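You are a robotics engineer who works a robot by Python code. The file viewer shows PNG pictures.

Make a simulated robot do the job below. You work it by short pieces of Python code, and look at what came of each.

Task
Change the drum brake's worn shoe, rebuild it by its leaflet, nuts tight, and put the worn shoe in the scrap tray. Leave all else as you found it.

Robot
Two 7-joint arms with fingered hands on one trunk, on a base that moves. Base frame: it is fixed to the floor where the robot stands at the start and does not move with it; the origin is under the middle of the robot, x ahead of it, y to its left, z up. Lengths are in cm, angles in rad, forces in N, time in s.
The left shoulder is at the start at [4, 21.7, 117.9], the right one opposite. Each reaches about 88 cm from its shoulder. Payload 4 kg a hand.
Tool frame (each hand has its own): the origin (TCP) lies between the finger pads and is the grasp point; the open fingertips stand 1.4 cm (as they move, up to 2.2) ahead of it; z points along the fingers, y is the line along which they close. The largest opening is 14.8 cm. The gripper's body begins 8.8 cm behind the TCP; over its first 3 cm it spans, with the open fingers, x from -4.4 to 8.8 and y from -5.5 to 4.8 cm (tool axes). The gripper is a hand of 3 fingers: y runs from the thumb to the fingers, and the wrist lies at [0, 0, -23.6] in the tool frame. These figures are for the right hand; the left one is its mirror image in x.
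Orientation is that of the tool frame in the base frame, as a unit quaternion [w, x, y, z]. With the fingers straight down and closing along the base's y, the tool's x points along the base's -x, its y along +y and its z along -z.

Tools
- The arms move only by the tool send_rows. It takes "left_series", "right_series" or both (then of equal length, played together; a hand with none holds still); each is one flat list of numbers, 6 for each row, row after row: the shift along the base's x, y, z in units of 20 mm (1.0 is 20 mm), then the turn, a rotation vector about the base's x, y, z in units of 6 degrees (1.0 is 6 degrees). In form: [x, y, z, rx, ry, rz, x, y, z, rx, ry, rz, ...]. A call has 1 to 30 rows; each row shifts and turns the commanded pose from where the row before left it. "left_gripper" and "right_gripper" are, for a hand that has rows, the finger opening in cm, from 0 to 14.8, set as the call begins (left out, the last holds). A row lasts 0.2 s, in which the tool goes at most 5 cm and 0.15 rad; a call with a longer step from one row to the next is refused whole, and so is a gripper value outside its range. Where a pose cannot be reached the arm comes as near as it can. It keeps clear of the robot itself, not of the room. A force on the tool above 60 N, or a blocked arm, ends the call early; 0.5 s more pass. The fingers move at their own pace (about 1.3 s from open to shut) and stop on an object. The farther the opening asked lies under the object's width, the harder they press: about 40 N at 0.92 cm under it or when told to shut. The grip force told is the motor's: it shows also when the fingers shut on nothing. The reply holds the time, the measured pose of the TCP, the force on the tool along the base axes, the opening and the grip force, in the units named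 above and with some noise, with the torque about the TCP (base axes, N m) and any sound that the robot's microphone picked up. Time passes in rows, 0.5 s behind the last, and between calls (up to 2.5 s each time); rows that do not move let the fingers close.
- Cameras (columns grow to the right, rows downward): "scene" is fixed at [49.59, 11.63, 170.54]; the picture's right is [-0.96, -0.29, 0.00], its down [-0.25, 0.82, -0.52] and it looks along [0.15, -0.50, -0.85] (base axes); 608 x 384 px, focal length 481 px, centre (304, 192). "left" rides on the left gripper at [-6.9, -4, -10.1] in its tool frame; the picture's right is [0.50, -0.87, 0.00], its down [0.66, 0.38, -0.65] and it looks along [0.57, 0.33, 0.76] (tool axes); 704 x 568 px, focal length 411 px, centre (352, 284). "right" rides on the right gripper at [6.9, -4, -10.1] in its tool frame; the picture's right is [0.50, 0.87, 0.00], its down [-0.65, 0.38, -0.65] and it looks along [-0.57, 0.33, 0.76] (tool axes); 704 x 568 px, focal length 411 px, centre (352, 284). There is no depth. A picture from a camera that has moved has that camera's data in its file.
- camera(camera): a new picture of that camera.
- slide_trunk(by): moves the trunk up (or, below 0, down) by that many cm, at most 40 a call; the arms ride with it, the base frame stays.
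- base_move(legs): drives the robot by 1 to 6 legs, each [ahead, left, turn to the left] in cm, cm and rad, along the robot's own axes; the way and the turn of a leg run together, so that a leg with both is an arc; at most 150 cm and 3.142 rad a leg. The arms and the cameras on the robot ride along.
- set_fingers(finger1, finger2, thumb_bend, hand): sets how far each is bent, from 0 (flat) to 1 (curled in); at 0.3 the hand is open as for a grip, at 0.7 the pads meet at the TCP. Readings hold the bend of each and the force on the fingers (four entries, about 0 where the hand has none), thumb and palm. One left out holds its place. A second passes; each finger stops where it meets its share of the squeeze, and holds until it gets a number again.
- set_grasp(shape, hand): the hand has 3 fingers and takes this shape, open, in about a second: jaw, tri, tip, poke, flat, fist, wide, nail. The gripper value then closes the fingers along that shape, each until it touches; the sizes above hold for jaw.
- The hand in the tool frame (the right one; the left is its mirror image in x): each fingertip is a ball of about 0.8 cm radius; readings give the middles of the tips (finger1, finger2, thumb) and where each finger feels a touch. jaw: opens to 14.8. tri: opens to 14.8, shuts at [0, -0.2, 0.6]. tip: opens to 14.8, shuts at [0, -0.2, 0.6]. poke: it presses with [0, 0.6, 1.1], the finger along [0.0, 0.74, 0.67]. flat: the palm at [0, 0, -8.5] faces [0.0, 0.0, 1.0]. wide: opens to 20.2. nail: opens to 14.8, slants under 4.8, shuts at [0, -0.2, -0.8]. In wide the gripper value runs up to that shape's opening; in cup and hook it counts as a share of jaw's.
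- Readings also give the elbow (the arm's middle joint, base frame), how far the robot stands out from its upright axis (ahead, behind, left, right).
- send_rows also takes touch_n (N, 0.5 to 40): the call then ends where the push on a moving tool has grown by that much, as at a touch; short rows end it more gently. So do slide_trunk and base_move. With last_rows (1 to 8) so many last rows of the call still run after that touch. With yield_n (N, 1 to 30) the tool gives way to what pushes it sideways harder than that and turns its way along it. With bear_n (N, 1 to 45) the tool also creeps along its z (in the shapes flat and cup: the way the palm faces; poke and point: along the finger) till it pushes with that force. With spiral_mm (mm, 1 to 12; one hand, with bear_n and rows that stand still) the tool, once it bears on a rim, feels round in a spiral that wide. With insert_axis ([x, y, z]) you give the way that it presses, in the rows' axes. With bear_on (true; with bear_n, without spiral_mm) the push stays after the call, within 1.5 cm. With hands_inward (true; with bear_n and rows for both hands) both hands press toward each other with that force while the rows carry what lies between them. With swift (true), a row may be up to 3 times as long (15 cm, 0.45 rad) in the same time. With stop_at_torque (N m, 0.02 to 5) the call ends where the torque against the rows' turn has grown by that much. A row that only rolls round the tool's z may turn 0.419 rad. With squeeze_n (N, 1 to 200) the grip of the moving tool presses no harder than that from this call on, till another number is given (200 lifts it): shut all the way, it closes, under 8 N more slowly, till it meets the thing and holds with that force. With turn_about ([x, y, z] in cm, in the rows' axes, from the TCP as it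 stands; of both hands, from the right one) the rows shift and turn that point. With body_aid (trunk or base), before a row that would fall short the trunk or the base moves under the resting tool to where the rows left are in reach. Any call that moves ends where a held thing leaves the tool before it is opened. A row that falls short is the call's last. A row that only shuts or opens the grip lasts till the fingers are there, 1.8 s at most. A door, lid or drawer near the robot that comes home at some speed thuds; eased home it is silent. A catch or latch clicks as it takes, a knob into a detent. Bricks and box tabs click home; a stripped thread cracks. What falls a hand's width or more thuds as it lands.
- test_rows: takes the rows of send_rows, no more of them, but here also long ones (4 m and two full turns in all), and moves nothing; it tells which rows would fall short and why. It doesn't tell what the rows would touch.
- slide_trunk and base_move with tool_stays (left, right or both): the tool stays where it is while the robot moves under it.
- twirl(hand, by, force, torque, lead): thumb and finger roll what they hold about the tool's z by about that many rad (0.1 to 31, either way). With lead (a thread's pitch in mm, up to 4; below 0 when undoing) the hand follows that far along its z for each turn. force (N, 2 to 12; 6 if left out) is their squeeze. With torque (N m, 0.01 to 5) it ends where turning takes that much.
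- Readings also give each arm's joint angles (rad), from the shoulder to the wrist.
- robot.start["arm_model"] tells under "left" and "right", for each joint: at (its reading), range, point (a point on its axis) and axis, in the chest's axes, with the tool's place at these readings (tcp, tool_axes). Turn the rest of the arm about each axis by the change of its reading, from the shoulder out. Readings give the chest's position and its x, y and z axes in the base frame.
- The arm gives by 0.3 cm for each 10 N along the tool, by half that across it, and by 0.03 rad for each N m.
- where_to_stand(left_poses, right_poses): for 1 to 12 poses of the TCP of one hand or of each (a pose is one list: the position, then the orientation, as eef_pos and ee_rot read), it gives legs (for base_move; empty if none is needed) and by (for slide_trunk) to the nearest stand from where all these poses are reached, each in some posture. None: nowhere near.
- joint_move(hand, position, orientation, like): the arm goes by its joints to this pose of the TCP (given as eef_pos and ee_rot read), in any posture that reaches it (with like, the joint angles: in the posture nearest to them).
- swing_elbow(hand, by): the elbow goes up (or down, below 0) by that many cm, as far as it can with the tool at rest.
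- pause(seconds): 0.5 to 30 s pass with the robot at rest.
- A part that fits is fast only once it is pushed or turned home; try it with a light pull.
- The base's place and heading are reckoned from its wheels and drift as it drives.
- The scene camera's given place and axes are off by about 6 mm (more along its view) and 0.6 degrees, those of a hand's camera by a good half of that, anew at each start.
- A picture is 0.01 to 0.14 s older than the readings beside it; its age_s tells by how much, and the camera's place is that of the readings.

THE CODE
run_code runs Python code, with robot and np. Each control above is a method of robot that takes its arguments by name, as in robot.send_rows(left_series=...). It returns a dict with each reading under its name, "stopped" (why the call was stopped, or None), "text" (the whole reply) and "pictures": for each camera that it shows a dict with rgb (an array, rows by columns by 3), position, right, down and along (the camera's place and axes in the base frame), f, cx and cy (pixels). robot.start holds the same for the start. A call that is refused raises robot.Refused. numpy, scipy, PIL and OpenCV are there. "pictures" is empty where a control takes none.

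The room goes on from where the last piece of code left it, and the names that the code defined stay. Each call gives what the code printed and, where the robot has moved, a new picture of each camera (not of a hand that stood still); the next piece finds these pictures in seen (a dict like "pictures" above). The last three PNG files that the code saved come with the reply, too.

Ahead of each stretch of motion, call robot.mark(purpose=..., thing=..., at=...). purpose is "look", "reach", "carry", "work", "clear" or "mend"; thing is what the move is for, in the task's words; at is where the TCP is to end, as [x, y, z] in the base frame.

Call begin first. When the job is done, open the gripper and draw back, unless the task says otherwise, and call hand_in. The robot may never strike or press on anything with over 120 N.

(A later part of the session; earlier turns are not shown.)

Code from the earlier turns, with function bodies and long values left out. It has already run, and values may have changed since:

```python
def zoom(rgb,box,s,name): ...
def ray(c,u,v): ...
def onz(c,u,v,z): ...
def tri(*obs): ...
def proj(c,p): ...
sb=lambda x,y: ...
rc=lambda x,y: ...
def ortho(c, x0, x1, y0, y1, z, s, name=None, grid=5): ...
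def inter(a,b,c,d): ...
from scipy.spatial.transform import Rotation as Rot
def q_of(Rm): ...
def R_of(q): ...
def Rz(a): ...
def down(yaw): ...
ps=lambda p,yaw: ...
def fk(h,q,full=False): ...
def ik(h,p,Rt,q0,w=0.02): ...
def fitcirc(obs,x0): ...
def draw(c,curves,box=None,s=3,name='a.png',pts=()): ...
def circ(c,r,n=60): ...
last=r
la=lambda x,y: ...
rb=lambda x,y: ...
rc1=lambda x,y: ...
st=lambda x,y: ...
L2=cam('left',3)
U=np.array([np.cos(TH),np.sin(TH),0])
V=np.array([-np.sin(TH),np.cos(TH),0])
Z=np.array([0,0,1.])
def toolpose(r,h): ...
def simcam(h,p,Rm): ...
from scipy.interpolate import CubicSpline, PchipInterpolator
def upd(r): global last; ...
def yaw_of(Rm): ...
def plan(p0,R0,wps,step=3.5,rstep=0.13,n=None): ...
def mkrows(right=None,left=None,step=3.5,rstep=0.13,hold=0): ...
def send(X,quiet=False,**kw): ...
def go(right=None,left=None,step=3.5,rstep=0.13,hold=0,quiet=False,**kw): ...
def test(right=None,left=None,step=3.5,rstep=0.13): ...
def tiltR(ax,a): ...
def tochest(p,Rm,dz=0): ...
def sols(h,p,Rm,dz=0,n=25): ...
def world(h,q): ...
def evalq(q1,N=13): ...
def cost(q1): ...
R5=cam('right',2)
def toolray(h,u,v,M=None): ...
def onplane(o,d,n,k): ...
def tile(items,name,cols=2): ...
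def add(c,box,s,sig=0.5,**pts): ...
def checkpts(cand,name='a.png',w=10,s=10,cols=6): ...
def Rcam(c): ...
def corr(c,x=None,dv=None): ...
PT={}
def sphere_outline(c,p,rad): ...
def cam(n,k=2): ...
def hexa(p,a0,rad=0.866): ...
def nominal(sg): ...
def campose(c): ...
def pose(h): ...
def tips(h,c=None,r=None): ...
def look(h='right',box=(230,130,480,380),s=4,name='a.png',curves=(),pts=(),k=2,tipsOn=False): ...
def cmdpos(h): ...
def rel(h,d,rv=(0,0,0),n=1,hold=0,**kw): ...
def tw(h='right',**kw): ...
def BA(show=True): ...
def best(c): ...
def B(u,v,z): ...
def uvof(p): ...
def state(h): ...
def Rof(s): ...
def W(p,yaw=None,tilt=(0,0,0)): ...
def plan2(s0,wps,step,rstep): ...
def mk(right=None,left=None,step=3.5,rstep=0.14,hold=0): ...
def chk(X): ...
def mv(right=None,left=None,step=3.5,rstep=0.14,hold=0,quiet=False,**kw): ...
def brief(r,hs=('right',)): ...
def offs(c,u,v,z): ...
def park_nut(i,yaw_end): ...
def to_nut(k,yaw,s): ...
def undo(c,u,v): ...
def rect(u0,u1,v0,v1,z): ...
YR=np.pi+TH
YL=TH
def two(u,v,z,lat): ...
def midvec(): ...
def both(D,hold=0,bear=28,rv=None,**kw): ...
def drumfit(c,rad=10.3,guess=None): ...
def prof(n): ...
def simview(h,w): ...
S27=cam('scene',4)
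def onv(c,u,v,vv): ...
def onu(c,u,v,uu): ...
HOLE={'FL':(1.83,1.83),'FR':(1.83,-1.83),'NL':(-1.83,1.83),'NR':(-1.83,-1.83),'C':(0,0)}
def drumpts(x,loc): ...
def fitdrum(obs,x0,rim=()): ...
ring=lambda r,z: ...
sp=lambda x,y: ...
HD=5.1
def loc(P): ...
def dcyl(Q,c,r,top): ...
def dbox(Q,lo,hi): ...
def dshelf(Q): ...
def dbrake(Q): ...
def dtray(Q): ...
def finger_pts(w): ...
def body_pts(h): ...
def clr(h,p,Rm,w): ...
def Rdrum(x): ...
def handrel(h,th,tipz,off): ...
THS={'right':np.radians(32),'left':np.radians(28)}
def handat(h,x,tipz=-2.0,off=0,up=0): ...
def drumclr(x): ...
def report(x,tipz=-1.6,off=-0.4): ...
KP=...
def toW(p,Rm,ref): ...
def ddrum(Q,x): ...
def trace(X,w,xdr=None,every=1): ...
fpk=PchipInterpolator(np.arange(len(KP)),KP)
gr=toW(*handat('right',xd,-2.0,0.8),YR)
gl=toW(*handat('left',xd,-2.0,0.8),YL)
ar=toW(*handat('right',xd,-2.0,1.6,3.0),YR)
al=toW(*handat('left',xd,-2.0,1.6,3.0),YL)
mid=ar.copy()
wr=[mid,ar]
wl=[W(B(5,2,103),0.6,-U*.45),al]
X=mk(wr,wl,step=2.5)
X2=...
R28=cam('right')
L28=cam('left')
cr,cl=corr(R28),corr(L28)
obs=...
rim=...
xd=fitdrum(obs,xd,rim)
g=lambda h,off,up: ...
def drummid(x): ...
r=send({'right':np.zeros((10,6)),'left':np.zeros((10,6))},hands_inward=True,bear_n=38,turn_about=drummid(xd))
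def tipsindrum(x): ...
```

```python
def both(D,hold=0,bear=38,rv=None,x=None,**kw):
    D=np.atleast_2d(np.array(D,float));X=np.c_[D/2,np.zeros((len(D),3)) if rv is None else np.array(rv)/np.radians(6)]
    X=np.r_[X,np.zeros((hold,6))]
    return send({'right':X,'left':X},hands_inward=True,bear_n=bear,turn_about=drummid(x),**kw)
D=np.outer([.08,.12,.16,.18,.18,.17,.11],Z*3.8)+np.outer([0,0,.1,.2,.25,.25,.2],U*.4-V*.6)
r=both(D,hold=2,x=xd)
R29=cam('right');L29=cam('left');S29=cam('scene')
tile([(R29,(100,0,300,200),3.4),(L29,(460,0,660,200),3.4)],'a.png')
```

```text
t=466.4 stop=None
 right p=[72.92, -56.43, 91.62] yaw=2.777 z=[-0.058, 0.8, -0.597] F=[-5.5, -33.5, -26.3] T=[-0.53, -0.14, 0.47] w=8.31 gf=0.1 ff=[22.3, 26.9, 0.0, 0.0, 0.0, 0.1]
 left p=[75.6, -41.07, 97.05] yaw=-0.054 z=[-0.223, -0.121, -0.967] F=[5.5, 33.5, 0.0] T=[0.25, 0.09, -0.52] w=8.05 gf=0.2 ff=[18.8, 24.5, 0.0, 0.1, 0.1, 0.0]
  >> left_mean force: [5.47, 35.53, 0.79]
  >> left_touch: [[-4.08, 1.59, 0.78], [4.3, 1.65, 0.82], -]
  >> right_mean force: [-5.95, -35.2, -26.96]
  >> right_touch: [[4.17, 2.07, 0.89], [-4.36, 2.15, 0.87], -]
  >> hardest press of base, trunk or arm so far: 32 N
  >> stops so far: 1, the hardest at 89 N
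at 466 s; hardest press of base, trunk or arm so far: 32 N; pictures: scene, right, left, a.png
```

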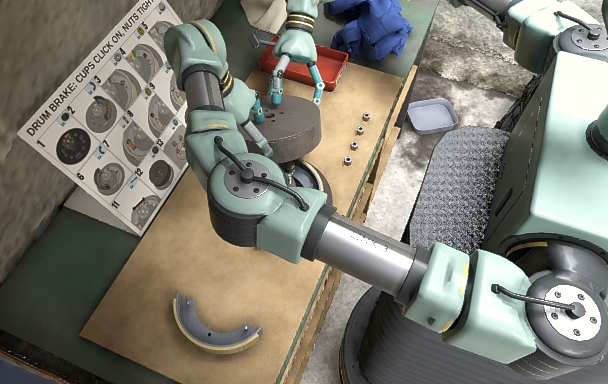

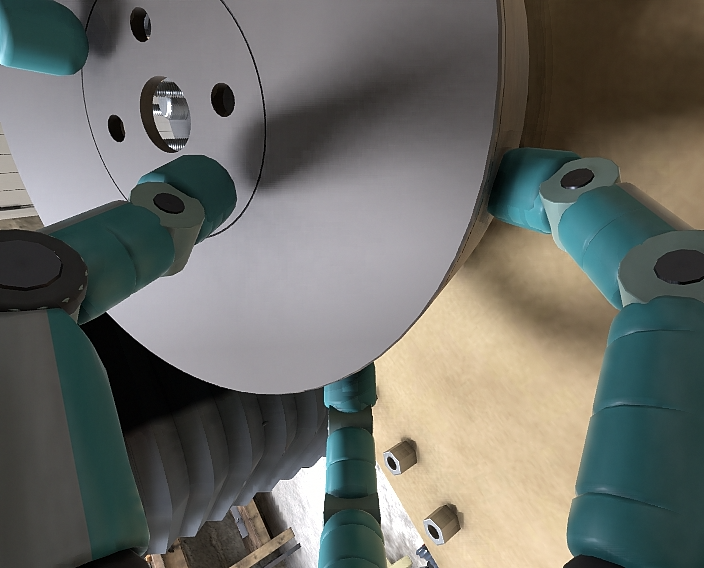

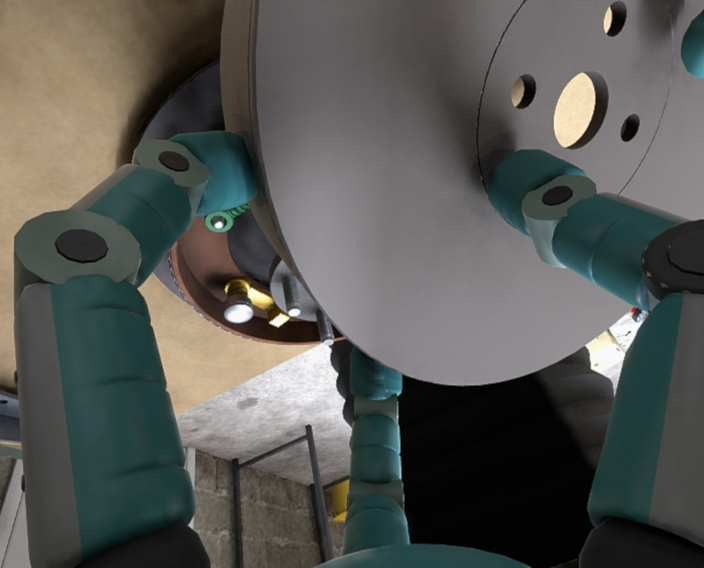

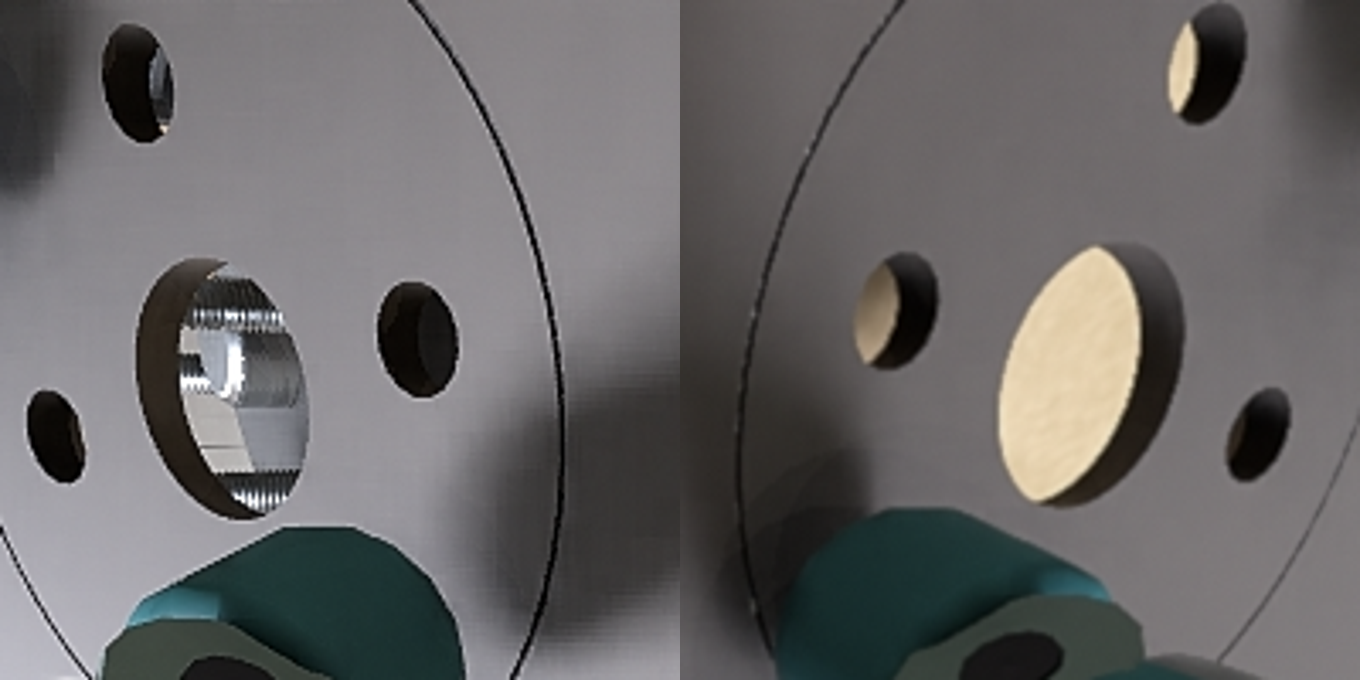

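```python
cr,cl=corr(R29),corr(L29)
obs=[(cr,k,x/3.4+100,y/3.4,1) for k,(x,y) in dict(FL=(138,83),FR=(418,339),NL=(56,436),C=(222,388)).items()]+[(cl,k,(x-680)/3.4+460,y/3.4,1) for k,(x,y) in dict(FL=(896,310),FR=(1207,62),NR=(1259,434),C=(1092,374)).items()]
rim=[(cr,x,y,10.3) for x,y in [(501,40),(275,394),(430,304),(0,130)]]+[(cl,x,y,10.3) for x,y in [(255,60),(465,385),(310,299),(600,334)]]
x1=fitdrum(obs,xd+[0.4,-0.5,2.5,0,0,0],rim);tipsindrum(x1);report(x1)
def hclr():
    for h in ('right','left'): print(h,np.round(clr(h,*pose(h),8.3),1))
hclr()
draw(cl,[drumpts(x1,ring(10.3,0)),drumpts(x1,ring(10.3,-HD))]+[circ(PT[k],0.3) for k in ('sNL','sFL')],(150,0,704,420),2.2,'a.png');
```

```text
drum [  6.86 -12.17  95.02] [19.44 13.78 -3.09] res [-2.8  3.  -3.   4.2 -3.1  2.6 -3.6  4.6 -4.1 -4.9 -2.4 -3.8 -2.8 -2.3 -3.  -2.5  1.1 -2.7  0.2 -1.  -2.8  1.9  0.8  1.2]
right [array([ 4.74, -9.62, -2.41]), array([-4.25, -9.75, -2.6 ]), array([ 0.2 , -3.65,  1.43])]
left [array([ 4.25,  9.87, -1.81]), array([-4.68,  9.76, -2.21]), array([-0.03,  3.83,  1.26])]
[  6.9 -12.2  95.   19.4  13.8  -3.1] drum(brake,tray,mat) [ 2.  12.6  2.9] R(shelf,brake,tray,mat) [ 4.9 10.3  7.6  5. ] L [15.6  4.7]
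right [4.7 9.  7.6 4.3]
left [16.3  4.1 25.2 11.2]
at 466 s; hardest press of base, trunk or arm so far: 32 N; pictures: a.png
```

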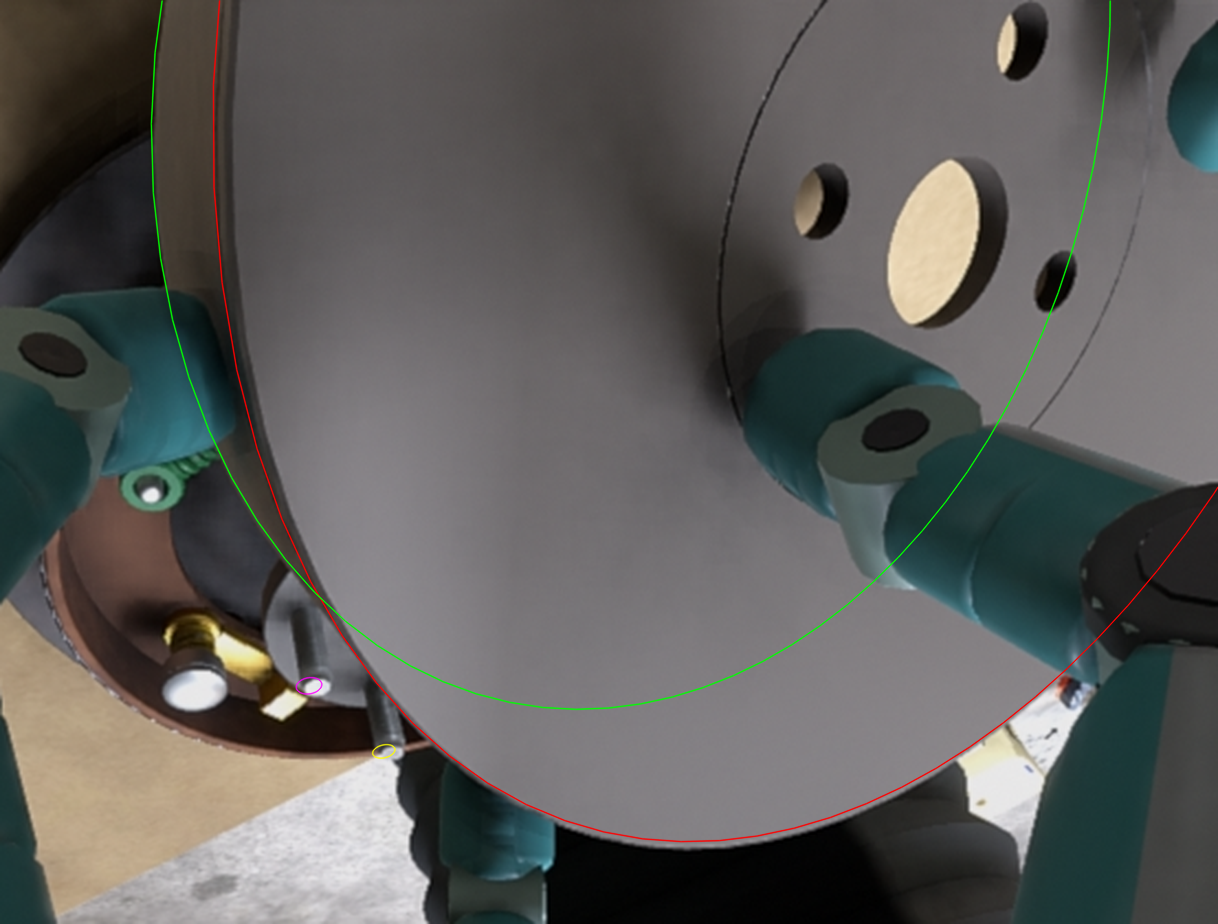

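```python
def drumrows(keys,n):
    K=np.array(keys);seg=np.maximum(np.linalg.norm(np.diff(K[:,:3],axis=0),axis=1),12*np.linalg.norm(np.diff(K[:,3:],axis=0),axis=1));T=np.r_[0,np.cumsum(seg)]
    xs=PchipInterpolator(T,K)(np.clip(np.r_[0,np.cumsum(prof(n))]*T[-1],0,T[-1]))
    M=np.array([drumpts(x,[0,0,-1.8]) for x in xs]);Rr_=Rot.from_matrix([Rdrum(x) for x in xs])
    return np.diff(M,axis=0),(Rr_[1:]*Rr_[:-1].inv()).as_rotvec(),xs
def relhands(x):
    out={}
    for h in ('right','left'):
        p,Rm=pose(h);Q=Rdrum(x);out[h]=(Q.T@(p-B(*x[:3])),Q.T@Rm)
    return out
def showpath(xs,RH):
    for x in xs:
        Q=Rdrum(x);print(np.r_[x[:3],np.degrees(x[3:])].round(1),np.round(drumclr(x),1),*[np.round(clr(h,B(*x[:3])+Q@RH[h][0],Q@RH[h][1],8.3),1) for h in RH])
RH=relhands(x1);rv1=x1[3:]
D,RV,xs=drumrows([x1,np.r_[8.8,-15.8,94.4,rv1*.95],np.r_[10.7,-19.4,92.6,rv1*.72],np.r_[11.5,-21.1,90.9,rv1*.3]],14)
showpath(xs[::2],RH)
r=both(D,rv=RV,hold=1,x=x1)
hclr()
R30=cam('right');L30=cam('left')
tile([(R30,(100,0,300,200),3.4),(L30,(460,0,660,200),3.4)],'a.png')
```

```text
[  6.9 -12.2  95.   19.4  13.8  -3.1] [ 2.  12.6  2.9] [4.7 9.  7.6 4.3] [16.3  4.1 25.2 11.2]
[  7.3 -13.   95.   19.4  13.7  -3.1] [ 2.2 11.8  2.9] [4.7 9.7 7.3 4.2] [15.6  4.2 24.5 11.2]
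[  8.2 -14.6  94.7  19.   13.4  -3. ] [ 3.  10.1  2.7] [ 4.8 11.1  5.9  4. ] [14.4  4.5 22.9 10.8]
[  9.  -16.2  94.3  18.3  12.9  -2.9] [3.6 8.4 2.4] [ 4.8 12.5  4.6  3.8] [13.5  5.2 21.3 10.3]
[  9.9 -17.8  93.6  16.8  11.9  -2.7] [3.1 6.6 2. ] [ 4.8 13.9  3.4  3.4] [12.5  5.  19.6  9.5]
[ 10.6 -19.2  92.7  14.4  10.2  -2.3] [2.2 4.8 1.5] [ 4.6 15.2  2.5  3. ] [12.1  4.1 17.9  8.3]
[ 11.2 -20.5  91.6   9.3   6.6  -1.5] [2.5 3.  1.3] [ 3.5 16.4  1.6  2.9] [13.   2.5 16.3  6.4]
[ 11.5 -21.1  90.9   5.8   4.1  -0.9] [3.3 2.1 1.3] [ 2.7 16.8  1.2  2.9] [14.   2.1 15.6  5.3]
t=468.8 stop=None
 right p=[76.44, -59.44, 92.59] yaw=2.841 z=[-0.036, 0.785, -0.618] F=[0.4, -8.9, -1.4] T=[0.19, 0.0, -0.1] w=7.31 gf=0.0 ff=[0.0, 0.0, 0.0, 0.0, 0.0, 0.0]
 left p=[77.82, -50.86, 94.78] yaw=-0.047 z=[-0.187, -0.206, -0.96] F=[-1.0, 9.9, 1.4] T=[-0.1, 0.03, -0.03] w=7.38 gf=0.0 ff=[0.0, 0.1, 0.1, 0.0, 0.1, 0.0]
  >> left_touch: [-, -, [-0.01, -4.89, 0.58]]
  >> left hand out of reach, approached as far as the arm can: row 9 (row 9: joint 2 at its end (1 is at the shoulder); short by 0.4 cm and 0.017 rad)
  >> right_touch: [-, -, [0.11, -4.37, 1.33]]
  >> hardest press of base, trunk or arm so far: 32 N
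  >> stops so far: 1, the hardest at 89 N
right [ 3.4 12.7  6.7  5.3]
left [ 9.4  5.3 15.9  8.7]
at 469 s; hardest press of base, trunk or arm so far: 32 N; pictures: scene, right, left, a.png
```

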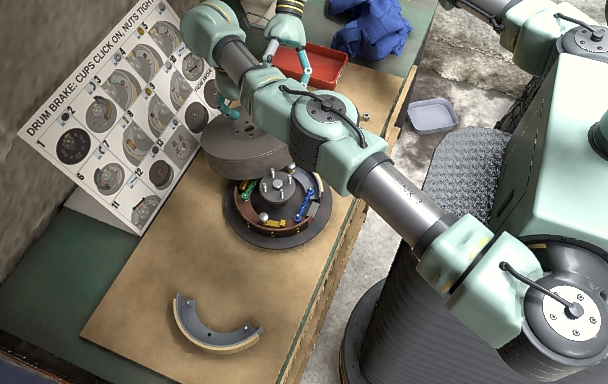

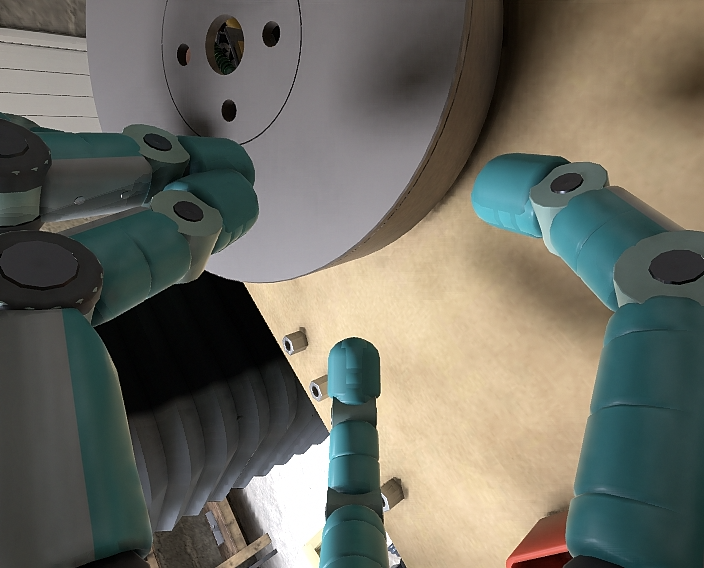

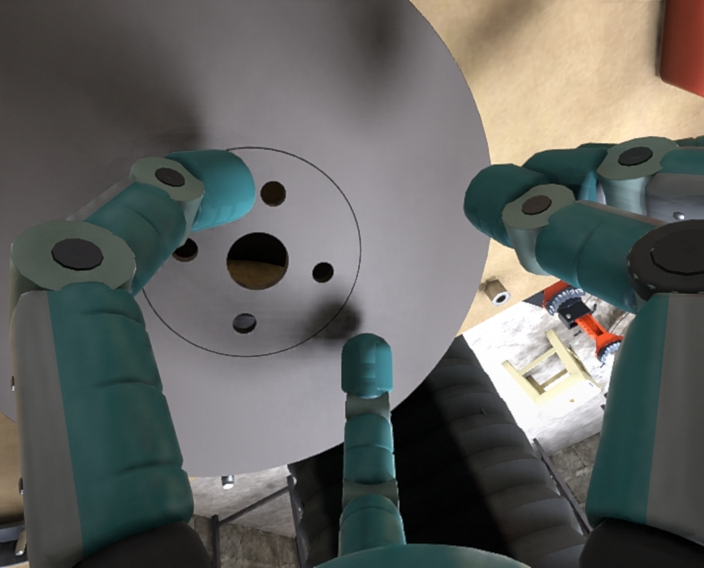

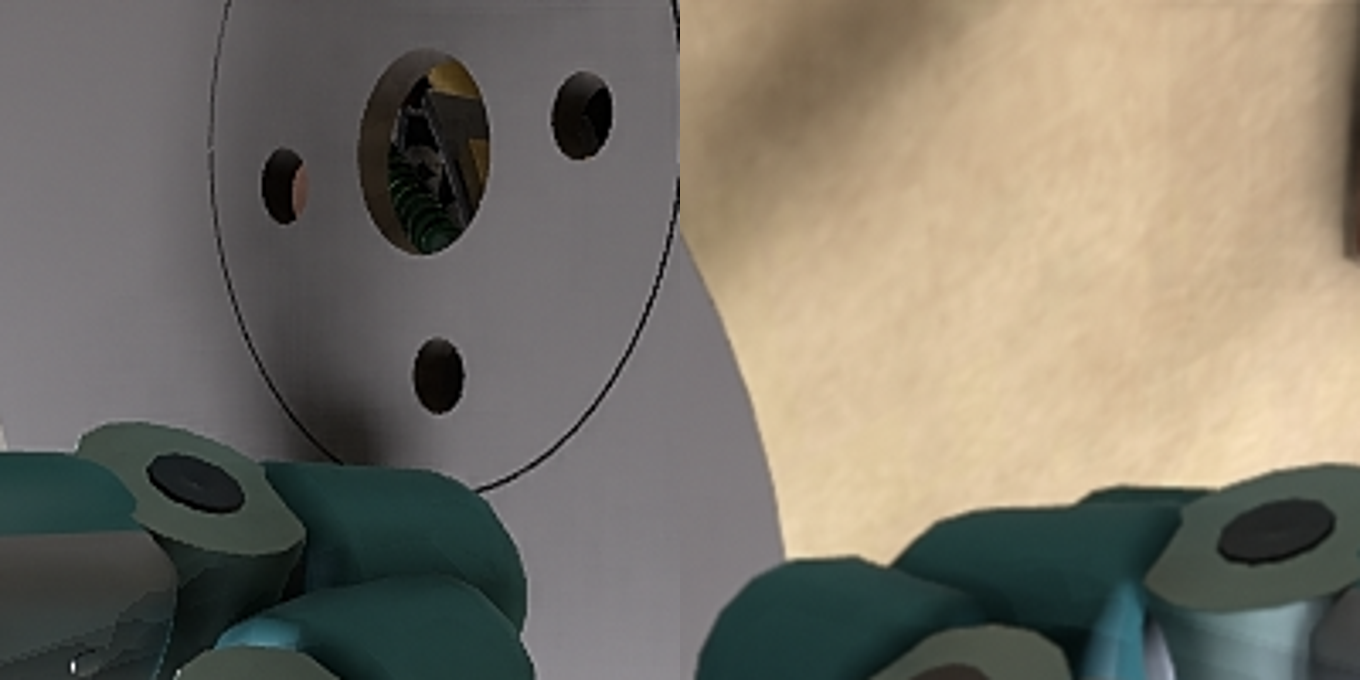

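```python
print(last['left_joint angles'],last['right_joint angles'],last['chest position'],last['robot x, y, heading'])
S30=cam('scene',4)
cr,cl=corr(R30),corr(L30)
obs=[(cr,k,x/3.4+100,y/3.4,1) for k,(x,y) in dict(FR=(582,115),NL=(285,186),NR=(439,376),C=(424,151)).items()]+[(cl,k,x,y,1) for k,(x,y) in dict(FR=(273,193.5),NR=(323,272),NL=(244.5,323.5),C=(257,260.5)).items()]
rim=[(cl,x,y,10.3) for x,y in [(411,0),(492,190),(440,362),(220,476)]]+[(cr,x,y,10.3) for x,y in [(466,20),(250,283),(87,40)]]
x2=fitdrum(obs,np.r_[12,-11,91,0.2,0.2,0],rim)
bt=drumpts(x2,ring(10.3,-HD));print(uvof(bt[bt[:,2].argmin()]),uvof(bt[bt[:,2].argmax()]),drumclr(x2));print('max u',loc(drumpts(x2,ring(10.3,0)))[:,0].max())
draw(corr(S30),[drumpts(x2,ring(10.3,0)),drumpts(x2,ring(10.3,-HD)),np.array([PT['lTL'],PT['lBL'],PT['lBR']])],(120,60,350,260),5.5,'a.png');
```

```text
[1.583, -0.38, -1.674, 0.216, -1.796, 1.906, -1.56] [1.436, 0.738, -1.665, 0.993, -1.107, 1.611, -1.932] [21.74, -32.28, 117.67] [21.09, -32.16, -0.094]
drum [10.69 -9.96 91.55] [10.7  16.38 -5.4 ] res [-0.7  1.1 -0.9  1.4 -1.6  0.8 -1.2  1.8 -1.6 -1.2 -1.5 -1.  -1.2 -2.5 -0.3 -0.7  1.3 -1.5  0.5  2.4  1.  -1.1 -1.8]
[ 17.22 -14.59  83.3 ] [ 1.4  -3.33 90.19] (np.float64(-0.226696231073646), np.float64(13.746410457141266), np.float64(0.046577334713816754))
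max u 20.596904741218406
at 469 s; hardest press of base, trunk or arm so far: 32 N; pictures: a.png
```

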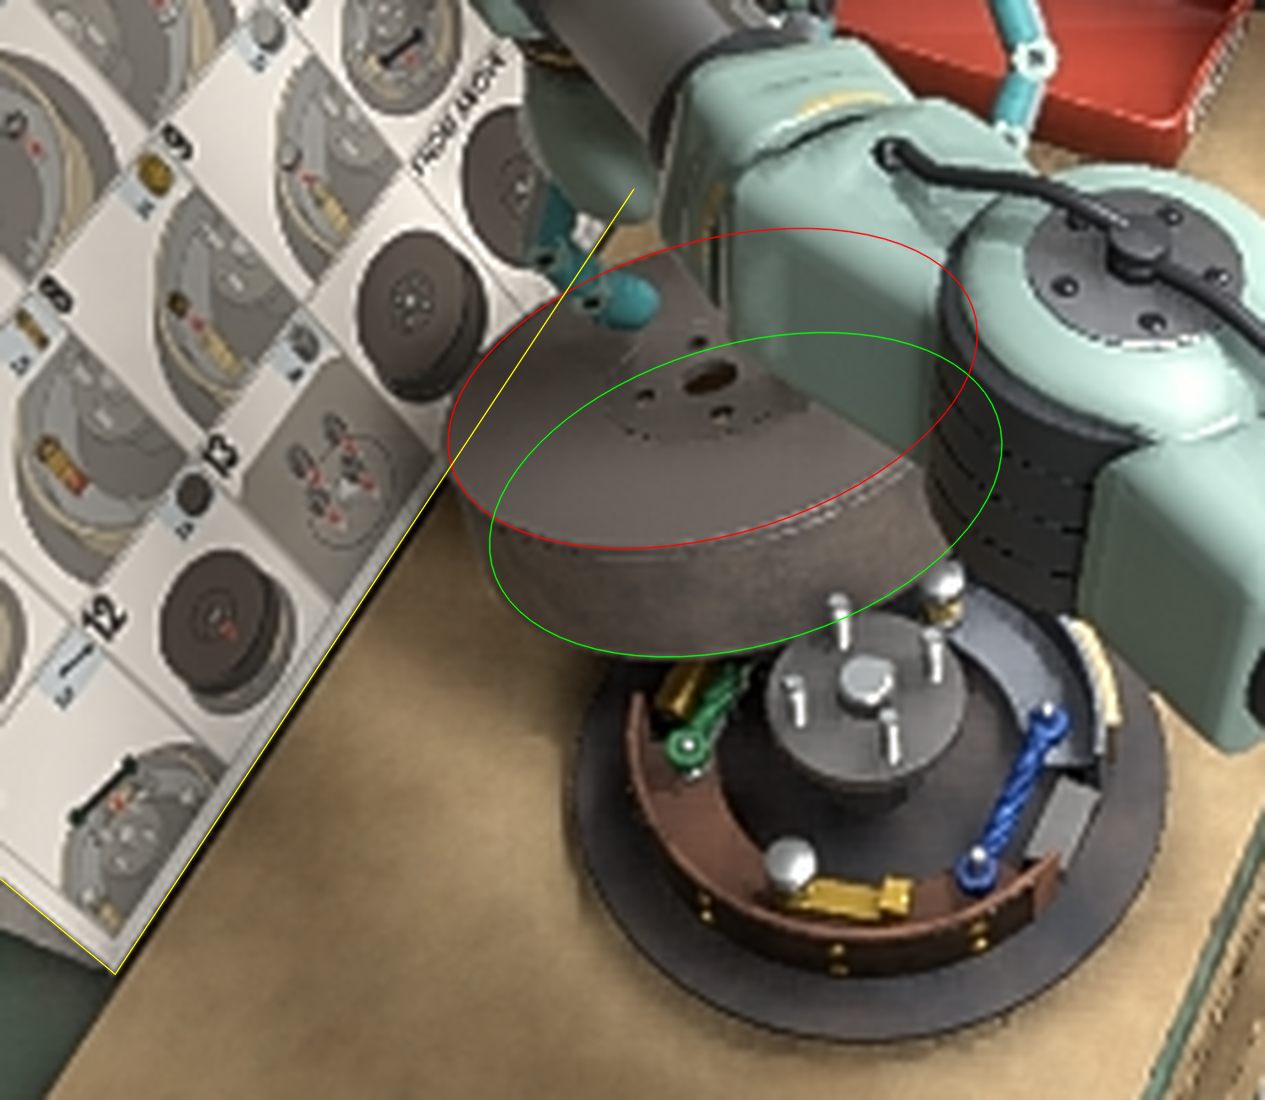

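```python
cS=corr(S27);print('scene cam',uvof(cS['position']),'robot',uvof([21.09,-32.16,0]))
zoom(S27['rgb'],(270,60,520,384),3.6,'a.png')
for nm,(u,v) in dict(plate=(412,215),plate2=(428,140),disc=(341,360),dr1=(352,255),dr2=(380,190),dr3=(399,131),dr4=(325,312)).items():
    print(nm,[uvof(onz(cS,u,v,z))[:2].round(1).tolist() for z in (0,15,40,60,75,90)])
c=corr(L2);zoom(L2['rgb'],(300,100,704,568),2.4,'b.png')
zoom(R5['rgb'],(200,0,704,330),2.4,'c.png')
```

```text
scene cam [-23.56  45.13 170.45] robot [-47.74  -0.22   0.  ]
plate [[-29.5, -57.9], [-29.0, -48.8], [-28.1, -33.7], [-27.4, -21.6], [-26.9, -12.5], [-26.4, -3.5]]
plate2 [[-26.2, -97.5], [-26.0, -84.9], [-25.6, -64.0], [-25.3, -47.3], [-25.0, -34.7], [-24.8, -22.2]]
disc [[-21.7, 6.1], [-21.9, 9.5], [-22.2, 15.3], [-22.4, 19.8], [-22.5, 23.3], [-22.7, 26.7]]
dr1 [[-12.7, -32.3], [-13.6, -25.5], [-15.2, -14.1], [-16.5, -5.0], [-17.5, 1.8], [-18.4, 8.6]]
dr2 [[-14.0, -64.5], [-14.9, -54.8], [-16.3, -38.7], [-17.4, -25.9], [-18.2, -16.2], [-19.1, -6.6]]
dr3 [[-12.8, -97.6], [-13.8, -85.0], [-15.3, -64.1], [-16.6, -47.4], [-17.5, -34.8], [-18.5, -22.2]]
dr4 [[-10.8, -7.5], [-11.9, -2.9], [-13.8, 4.8], [-15.3, 11.0], [-16.4, 15.6], [-17.6, 20.3]]
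at 469 s; hardest press of base, trunk or arm so far: 32 N; pictures: a.png, b.png, c.png
```

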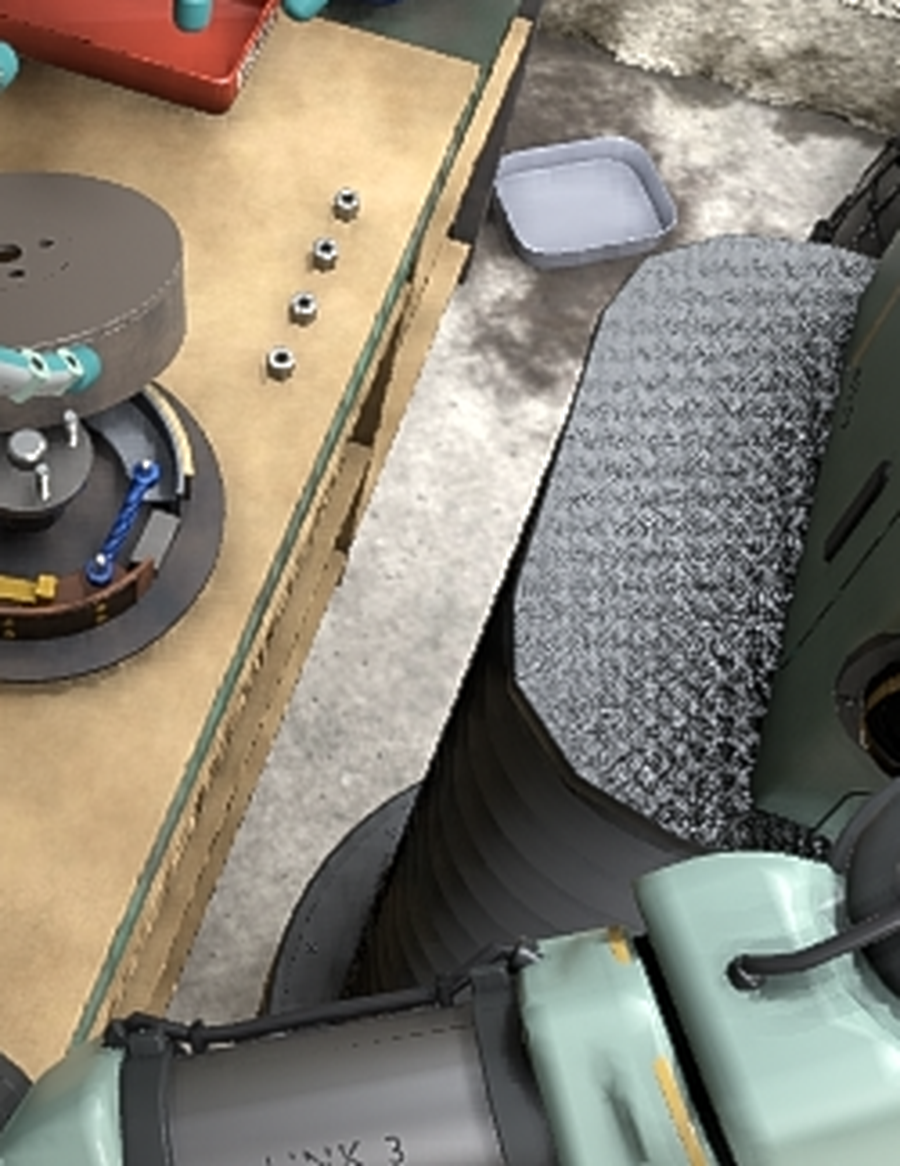

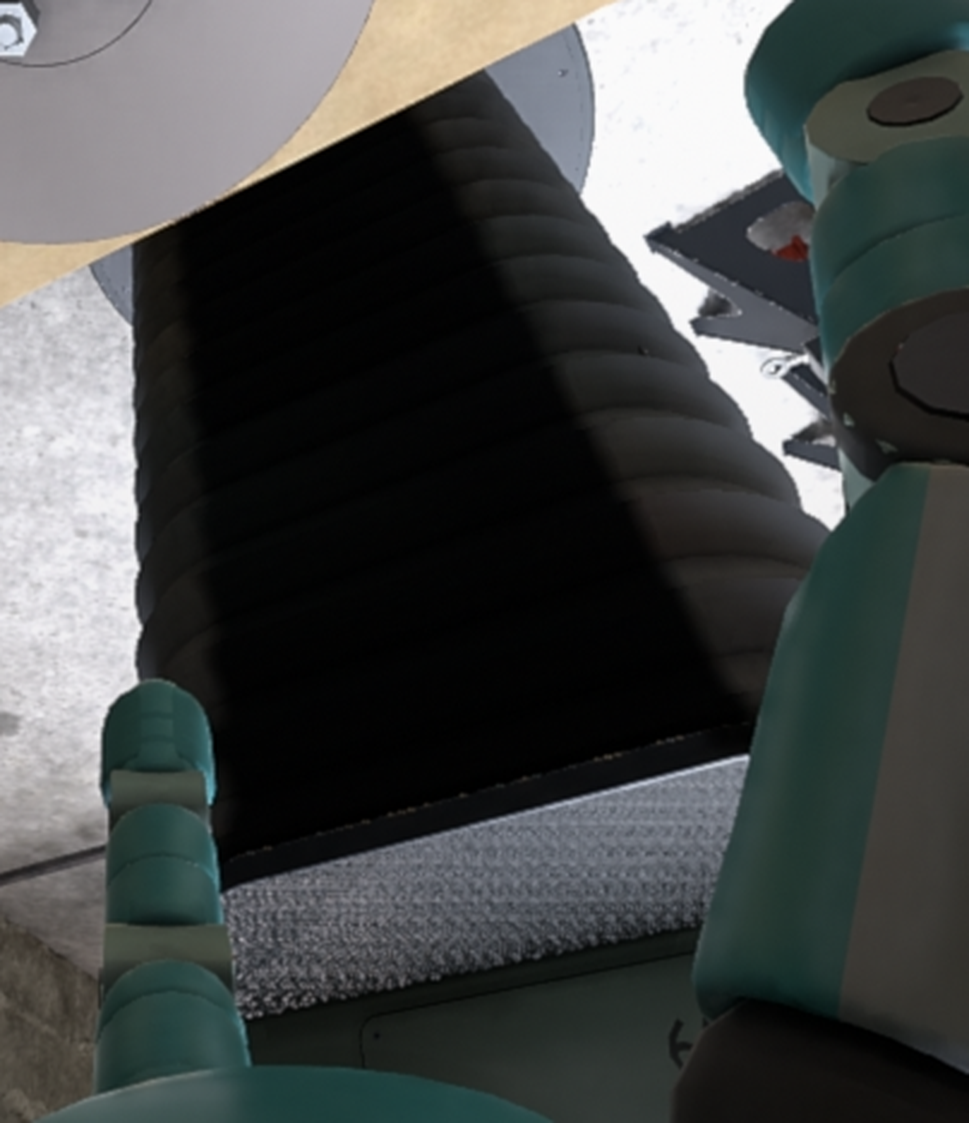

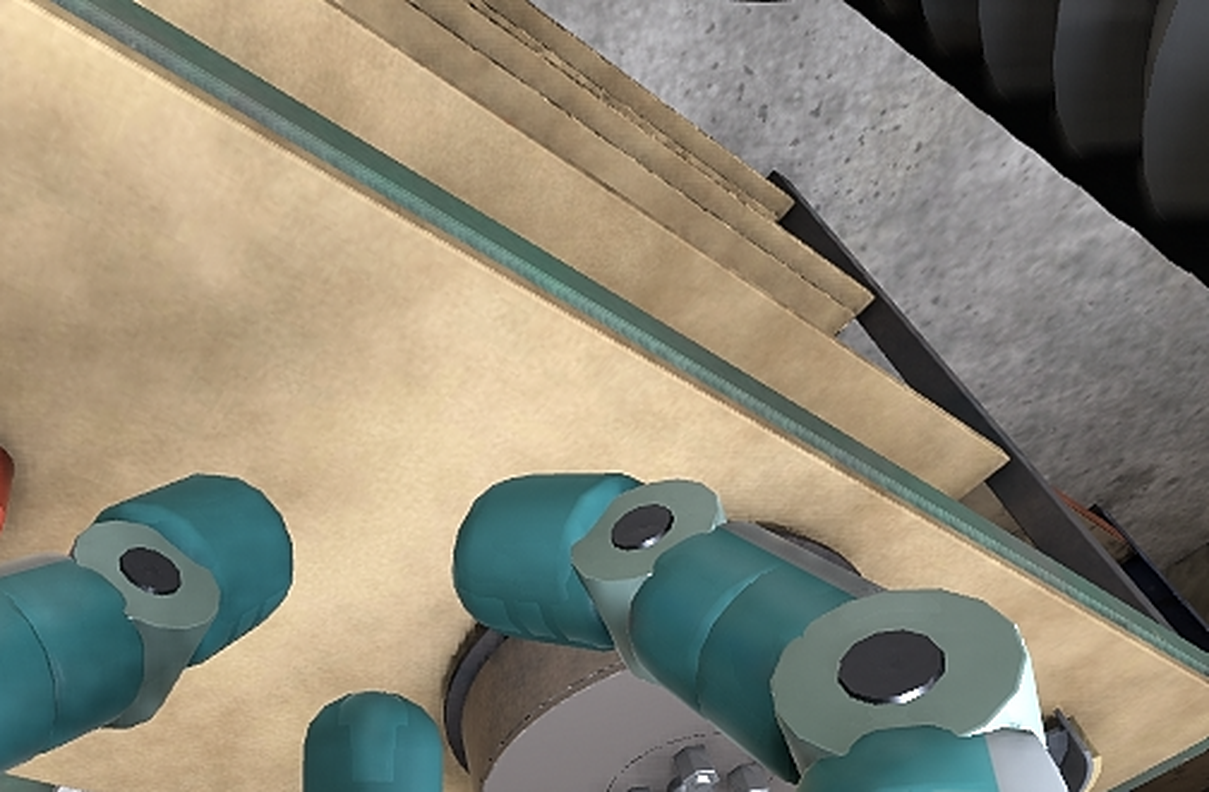

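```python
THS={'right':np.radians(42),'left':np.radians(28)}
SH={'left':B(-40.7,10.4,118),'right':B(-40.7,-32.8,118)}
def report(x,tipz=-2.4,off=-0.4):
    d=[np.linalg.norm((lambda p,Rm:p-23.6*Rm[:,2])(*handat(h,x,tipz,off))-SH[h]) for h in ('right','left')]
    print(np.r_[x[:3],np.degrees(x[3:])].round(1),'drum',np.round(drumclr(x),1),'R',np.round(clr('right',*handat('right',x,tipz,off),8.4),1),'L',np.round(clr('left',*handat('left',x,tipz,off),8.4)[:2],1),'reach',np.round(d,1))
rad=np.radians
KP=np.array([x2,np.r_[10.8,-10.6,92.9,rad([15,13,-5])],np.r_[11.2,-13.5,92.9,rad([19,9,-4])],np.r_[11.6,-18,92.4,rad([18,5,-2])],np.r_[11.6,-20.8,90.9,rad([9,2,-1])],[11.6,-21.1,89.1,0,0,0],[11.6,-21.1,88.35,0,0,0]])
fpk=PchipInterpolator(np.arange(len(KP)),KP)
for t in np.arange(0,len(KP)-.99,.5): report(fpk(t))
print(state('right'),state('left'))
```

```text
[ 10.7 -10.   91.6  10.7  16.4  -5.4] drum [-0.2 13.7  0. ] R [6.1 8.4 6.3 2. ] L [22.1  1.8] reach [55.2 59.5]
[ 10.7 -10.1  92.5  12.9  14.8  -5.3] drum [ 0.5 13.8  1. ] R [6.5 8.7 6.4 2.7] L [20.7  3. ] reach [54.9 59. ]
[ 10.8 -10.6  92.9  15.   13.   -5. ] drum [ 0.8 13.6  1.4] R [7.4 8.9 6.  2.8] L [19.4  3.7] reach [54.7 58.5]
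[ 11.  -11.7  92.9  17.5  11.   -4.6] drum [ 1.1 12.7  1.2] R [8.6 9.5 4.7 2.6] L [17.7  4. ] reach [55.  58.2]
[ 11.2 -13.5  92.9  19.    9.   -4. ] drum [ 1.4 11.1  1.2] R [ 9.3 11.   3.8  2.4] L [15.6  4.1] reach [55.5 57.9]
[ 11.4 -15.8  92.7  18.7   6.9  -3. ] drum [1.5 8.8 1.2] R [ 9.3 13.2  3.1  2.5] L [13.5  4. ] reach [56.1 57.6]
[ 11.6 -18.   92.4  18.    5.   -2. ] drum [1.6 6.5 1. ] R [ 9.3 15.5  1.5  2.4] L [11.7  3.8] reach [56.8 57.2]
[ 11.6 -19.8  91.8  14.4   3.4  -1.5] drum [1.9 4.3 1. ] R [ 8.1 17.   1.1  2.4] L [11.5  2.9] reach [56.7 56.6]
[ 11.6 -20.8  90.9   9.    2.   -1. ] drum [3.1 2.7 1. ] R [ 6.4 17.7  0.7  2.5] L [12.8  2.2] reach [56.2 55.7]
[ 11.6 -21.   89.9   3.4   0.7  -0.4] drum [2.4 1.9 1. ] R [ 4.8 17.5  0.6  2.6] L [15.1  1.4] reach [55.4 54.8]
[ 11.6 -21.1  89.1   0.    0.    0. ] drum [2.5 1.6 0.8] R [ 4.2 17.3  0.4  2.4] L [16.7  0.6] reach [55.1 54.5]
[ 11.6 -21.1  88.6   0.    0.    0. ] drum [2.5 1.6 0.3] R [ 4.7 17.1  0.1  1.9] L [16.9  0.4] reach [55.2 54.5]
[ 11.6 -21.1  88.4   0.    0.    0. ] drum [2.5 1.6 0. ] R [ 5.  17.   0.   1.7] L [17.   0.3] reach [55.2 54.6]
[ 76.41 -59.01  92.71   2.97   0.9    0.04   0.  ] [ 77.23 -51.03  94.7   -0.06  -0.21   0.19   0.  ]
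at 469 s; hardest press of base, trunk or arm so far: 32 N; pictures: scene
```

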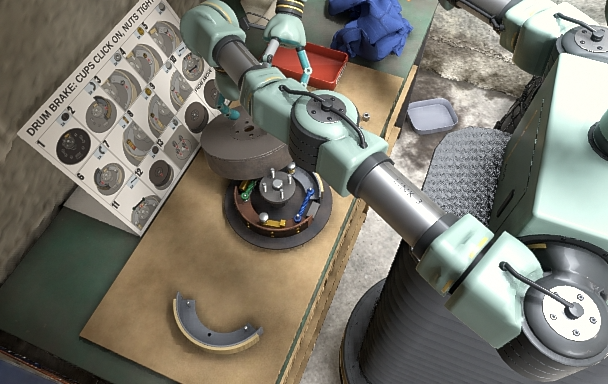

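```python
THS['right']=np.radians(35)
g=lambda h,off,up,x=None:toW(*handat(h,x2 if x is None else x,-2.6,off,up),YR if h=='right' else YL)
ar=g('right',2.2,3.2);al=g('left',2.0,4.2);al0=al.copy();al0[:3]+=-U*3+V*11
sl=state('left');m=sl.copy();m[:3]+=V*4.5-U*1.5+Z*3
wr=[ar];wl=[m,al0]
X=mk(wr,wl,step=2.5);print(chk(X));trace(X,dict(right=8,left=8),x2)
print(uvof(ar[:3]),uvof(al[:3]))
```

```text
every row is in reach
left fingertips at the last pose, as now bent (base frame): [[83.2, -25.2, 93.9], [75.5, -23.9, 96.3], [78.9, -30.8, 97.1]]
right fingertips at the last pose, as now bent (base frame): [[79.8, -60.0, 88.9], [72.1, -58.8, 91.2], [77.9, -55.2, 94.5]]
right 13 rows; min clearance shelf,brake,tray,mat,drum [ 2.5 11.5  6.9  4.5  2.1] at [12 12 12 12 12]
left 13 rows; min clearance shelf,brake,tray,mat,drum [ 9.6  4.3 16.3  9.   0.8] at [0 7 0 0 0]
[ 10.07 -21.08  92.03] [12.81 -0.37 96.39]
at 469 s; hardest press of base, trunk or arm so far: 32 N; pictures: scene
```

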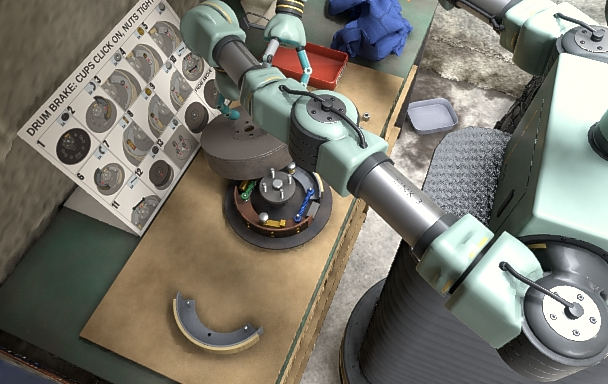

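```python
robot.mark(purpose='mend',thing='brake drum',at=list(ar[:3]))
r=send(X)
r=upd(robot.base_move(legs=[[3.0,-11.0,0.0]],tool_stays='right'));brief(r,('right','left'))
print(r['robot x, y, heading'],r['left_joint angles'],r['right_joint angles'],r['right_elbow'],r['left_elbow'])
R31=cam('right');L31=cam('left');S31=cam('scene',3)
for c,nm in ((R31,'a.png'),(L31,'b.png')):
    draw(corr(c),[drumpts(x2,ring(10.3,0))]+[drumpts(x2,ring(.45,0)+[*HOLE[k],0]) for k in ('FL','FR','NL','NR')]+[circ(PT[k],0.3) for k in ('sNL','sNR','sFL','sFR')],None,1.8,nm)
```

```text
t=473.1 stop=None
 right p=[76.65, -58.33, 92.0] yaw=2.701 z=[-0.093, 0.733, -0.673] F=[0.0, 0.3, 0.4] T=[0.0, 0.0, 0.02] w=7.86 gf=0.0 ff=[0.0, 0.0, 0.0, 0.0, 0.0, 0.1]
 left p=[79.38, -26.65, 96.21] yaw=-0.079 z=[-0.321, -0.252, -0.913] F=[0.0, -0.3, -0.3] T=[-0.03, 0.02, -0.01] w=7.99 gf=0.1 ff=[0.0, 0.0, 0.0, 0.0, 0.1, 0.0]
  >> hardest press of base, trunk or arm so far: 32 N
  >> stops so far: 1, the hardest at 89 N
t=476.1 stop=None
 right p=[76.57, -58.22, 92.09] yaw=2.701 z=[-0.093, 0.733, -0.673] F=[-0.1, 0.2, -0.4] T=[-0.01, 0.01, 0.02] w=7.86 gf=0.0 ff=[0.0, 0.0, 0.0, 0.0, 0.0, 0.0]
 left p=[81.24, -37.66, 96.36] yaw=-0.079 z=[-0.321, -0.252, -0.913] F=[0.3, -0.2, -0.3] T=[0.0, -0.01, 0.02] w=7.99 gf=0.1 ff=[0.0, 0.0, 0.0, 0.1, 0.0, 0.1]
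  >> hardest press of base, trunk or arm so far: 32 N
  >> stops so far: 1, the hardest at 89 N
[22.79, -43.72, -0.097] [1.628, 0.346, -1.695, 0.963, -1.689, 1.946, -1.628] [1.447, 0.646, -1.662, 1.304, -1.159, 1.314, -1.37] [53.82, -87.74, 113.75] [64.95, -16.21, 119.37]
at 476 s; hardest press of base, trunk or arm so far: 32 N; pictures: scene, right, left, a.png, b.png
```

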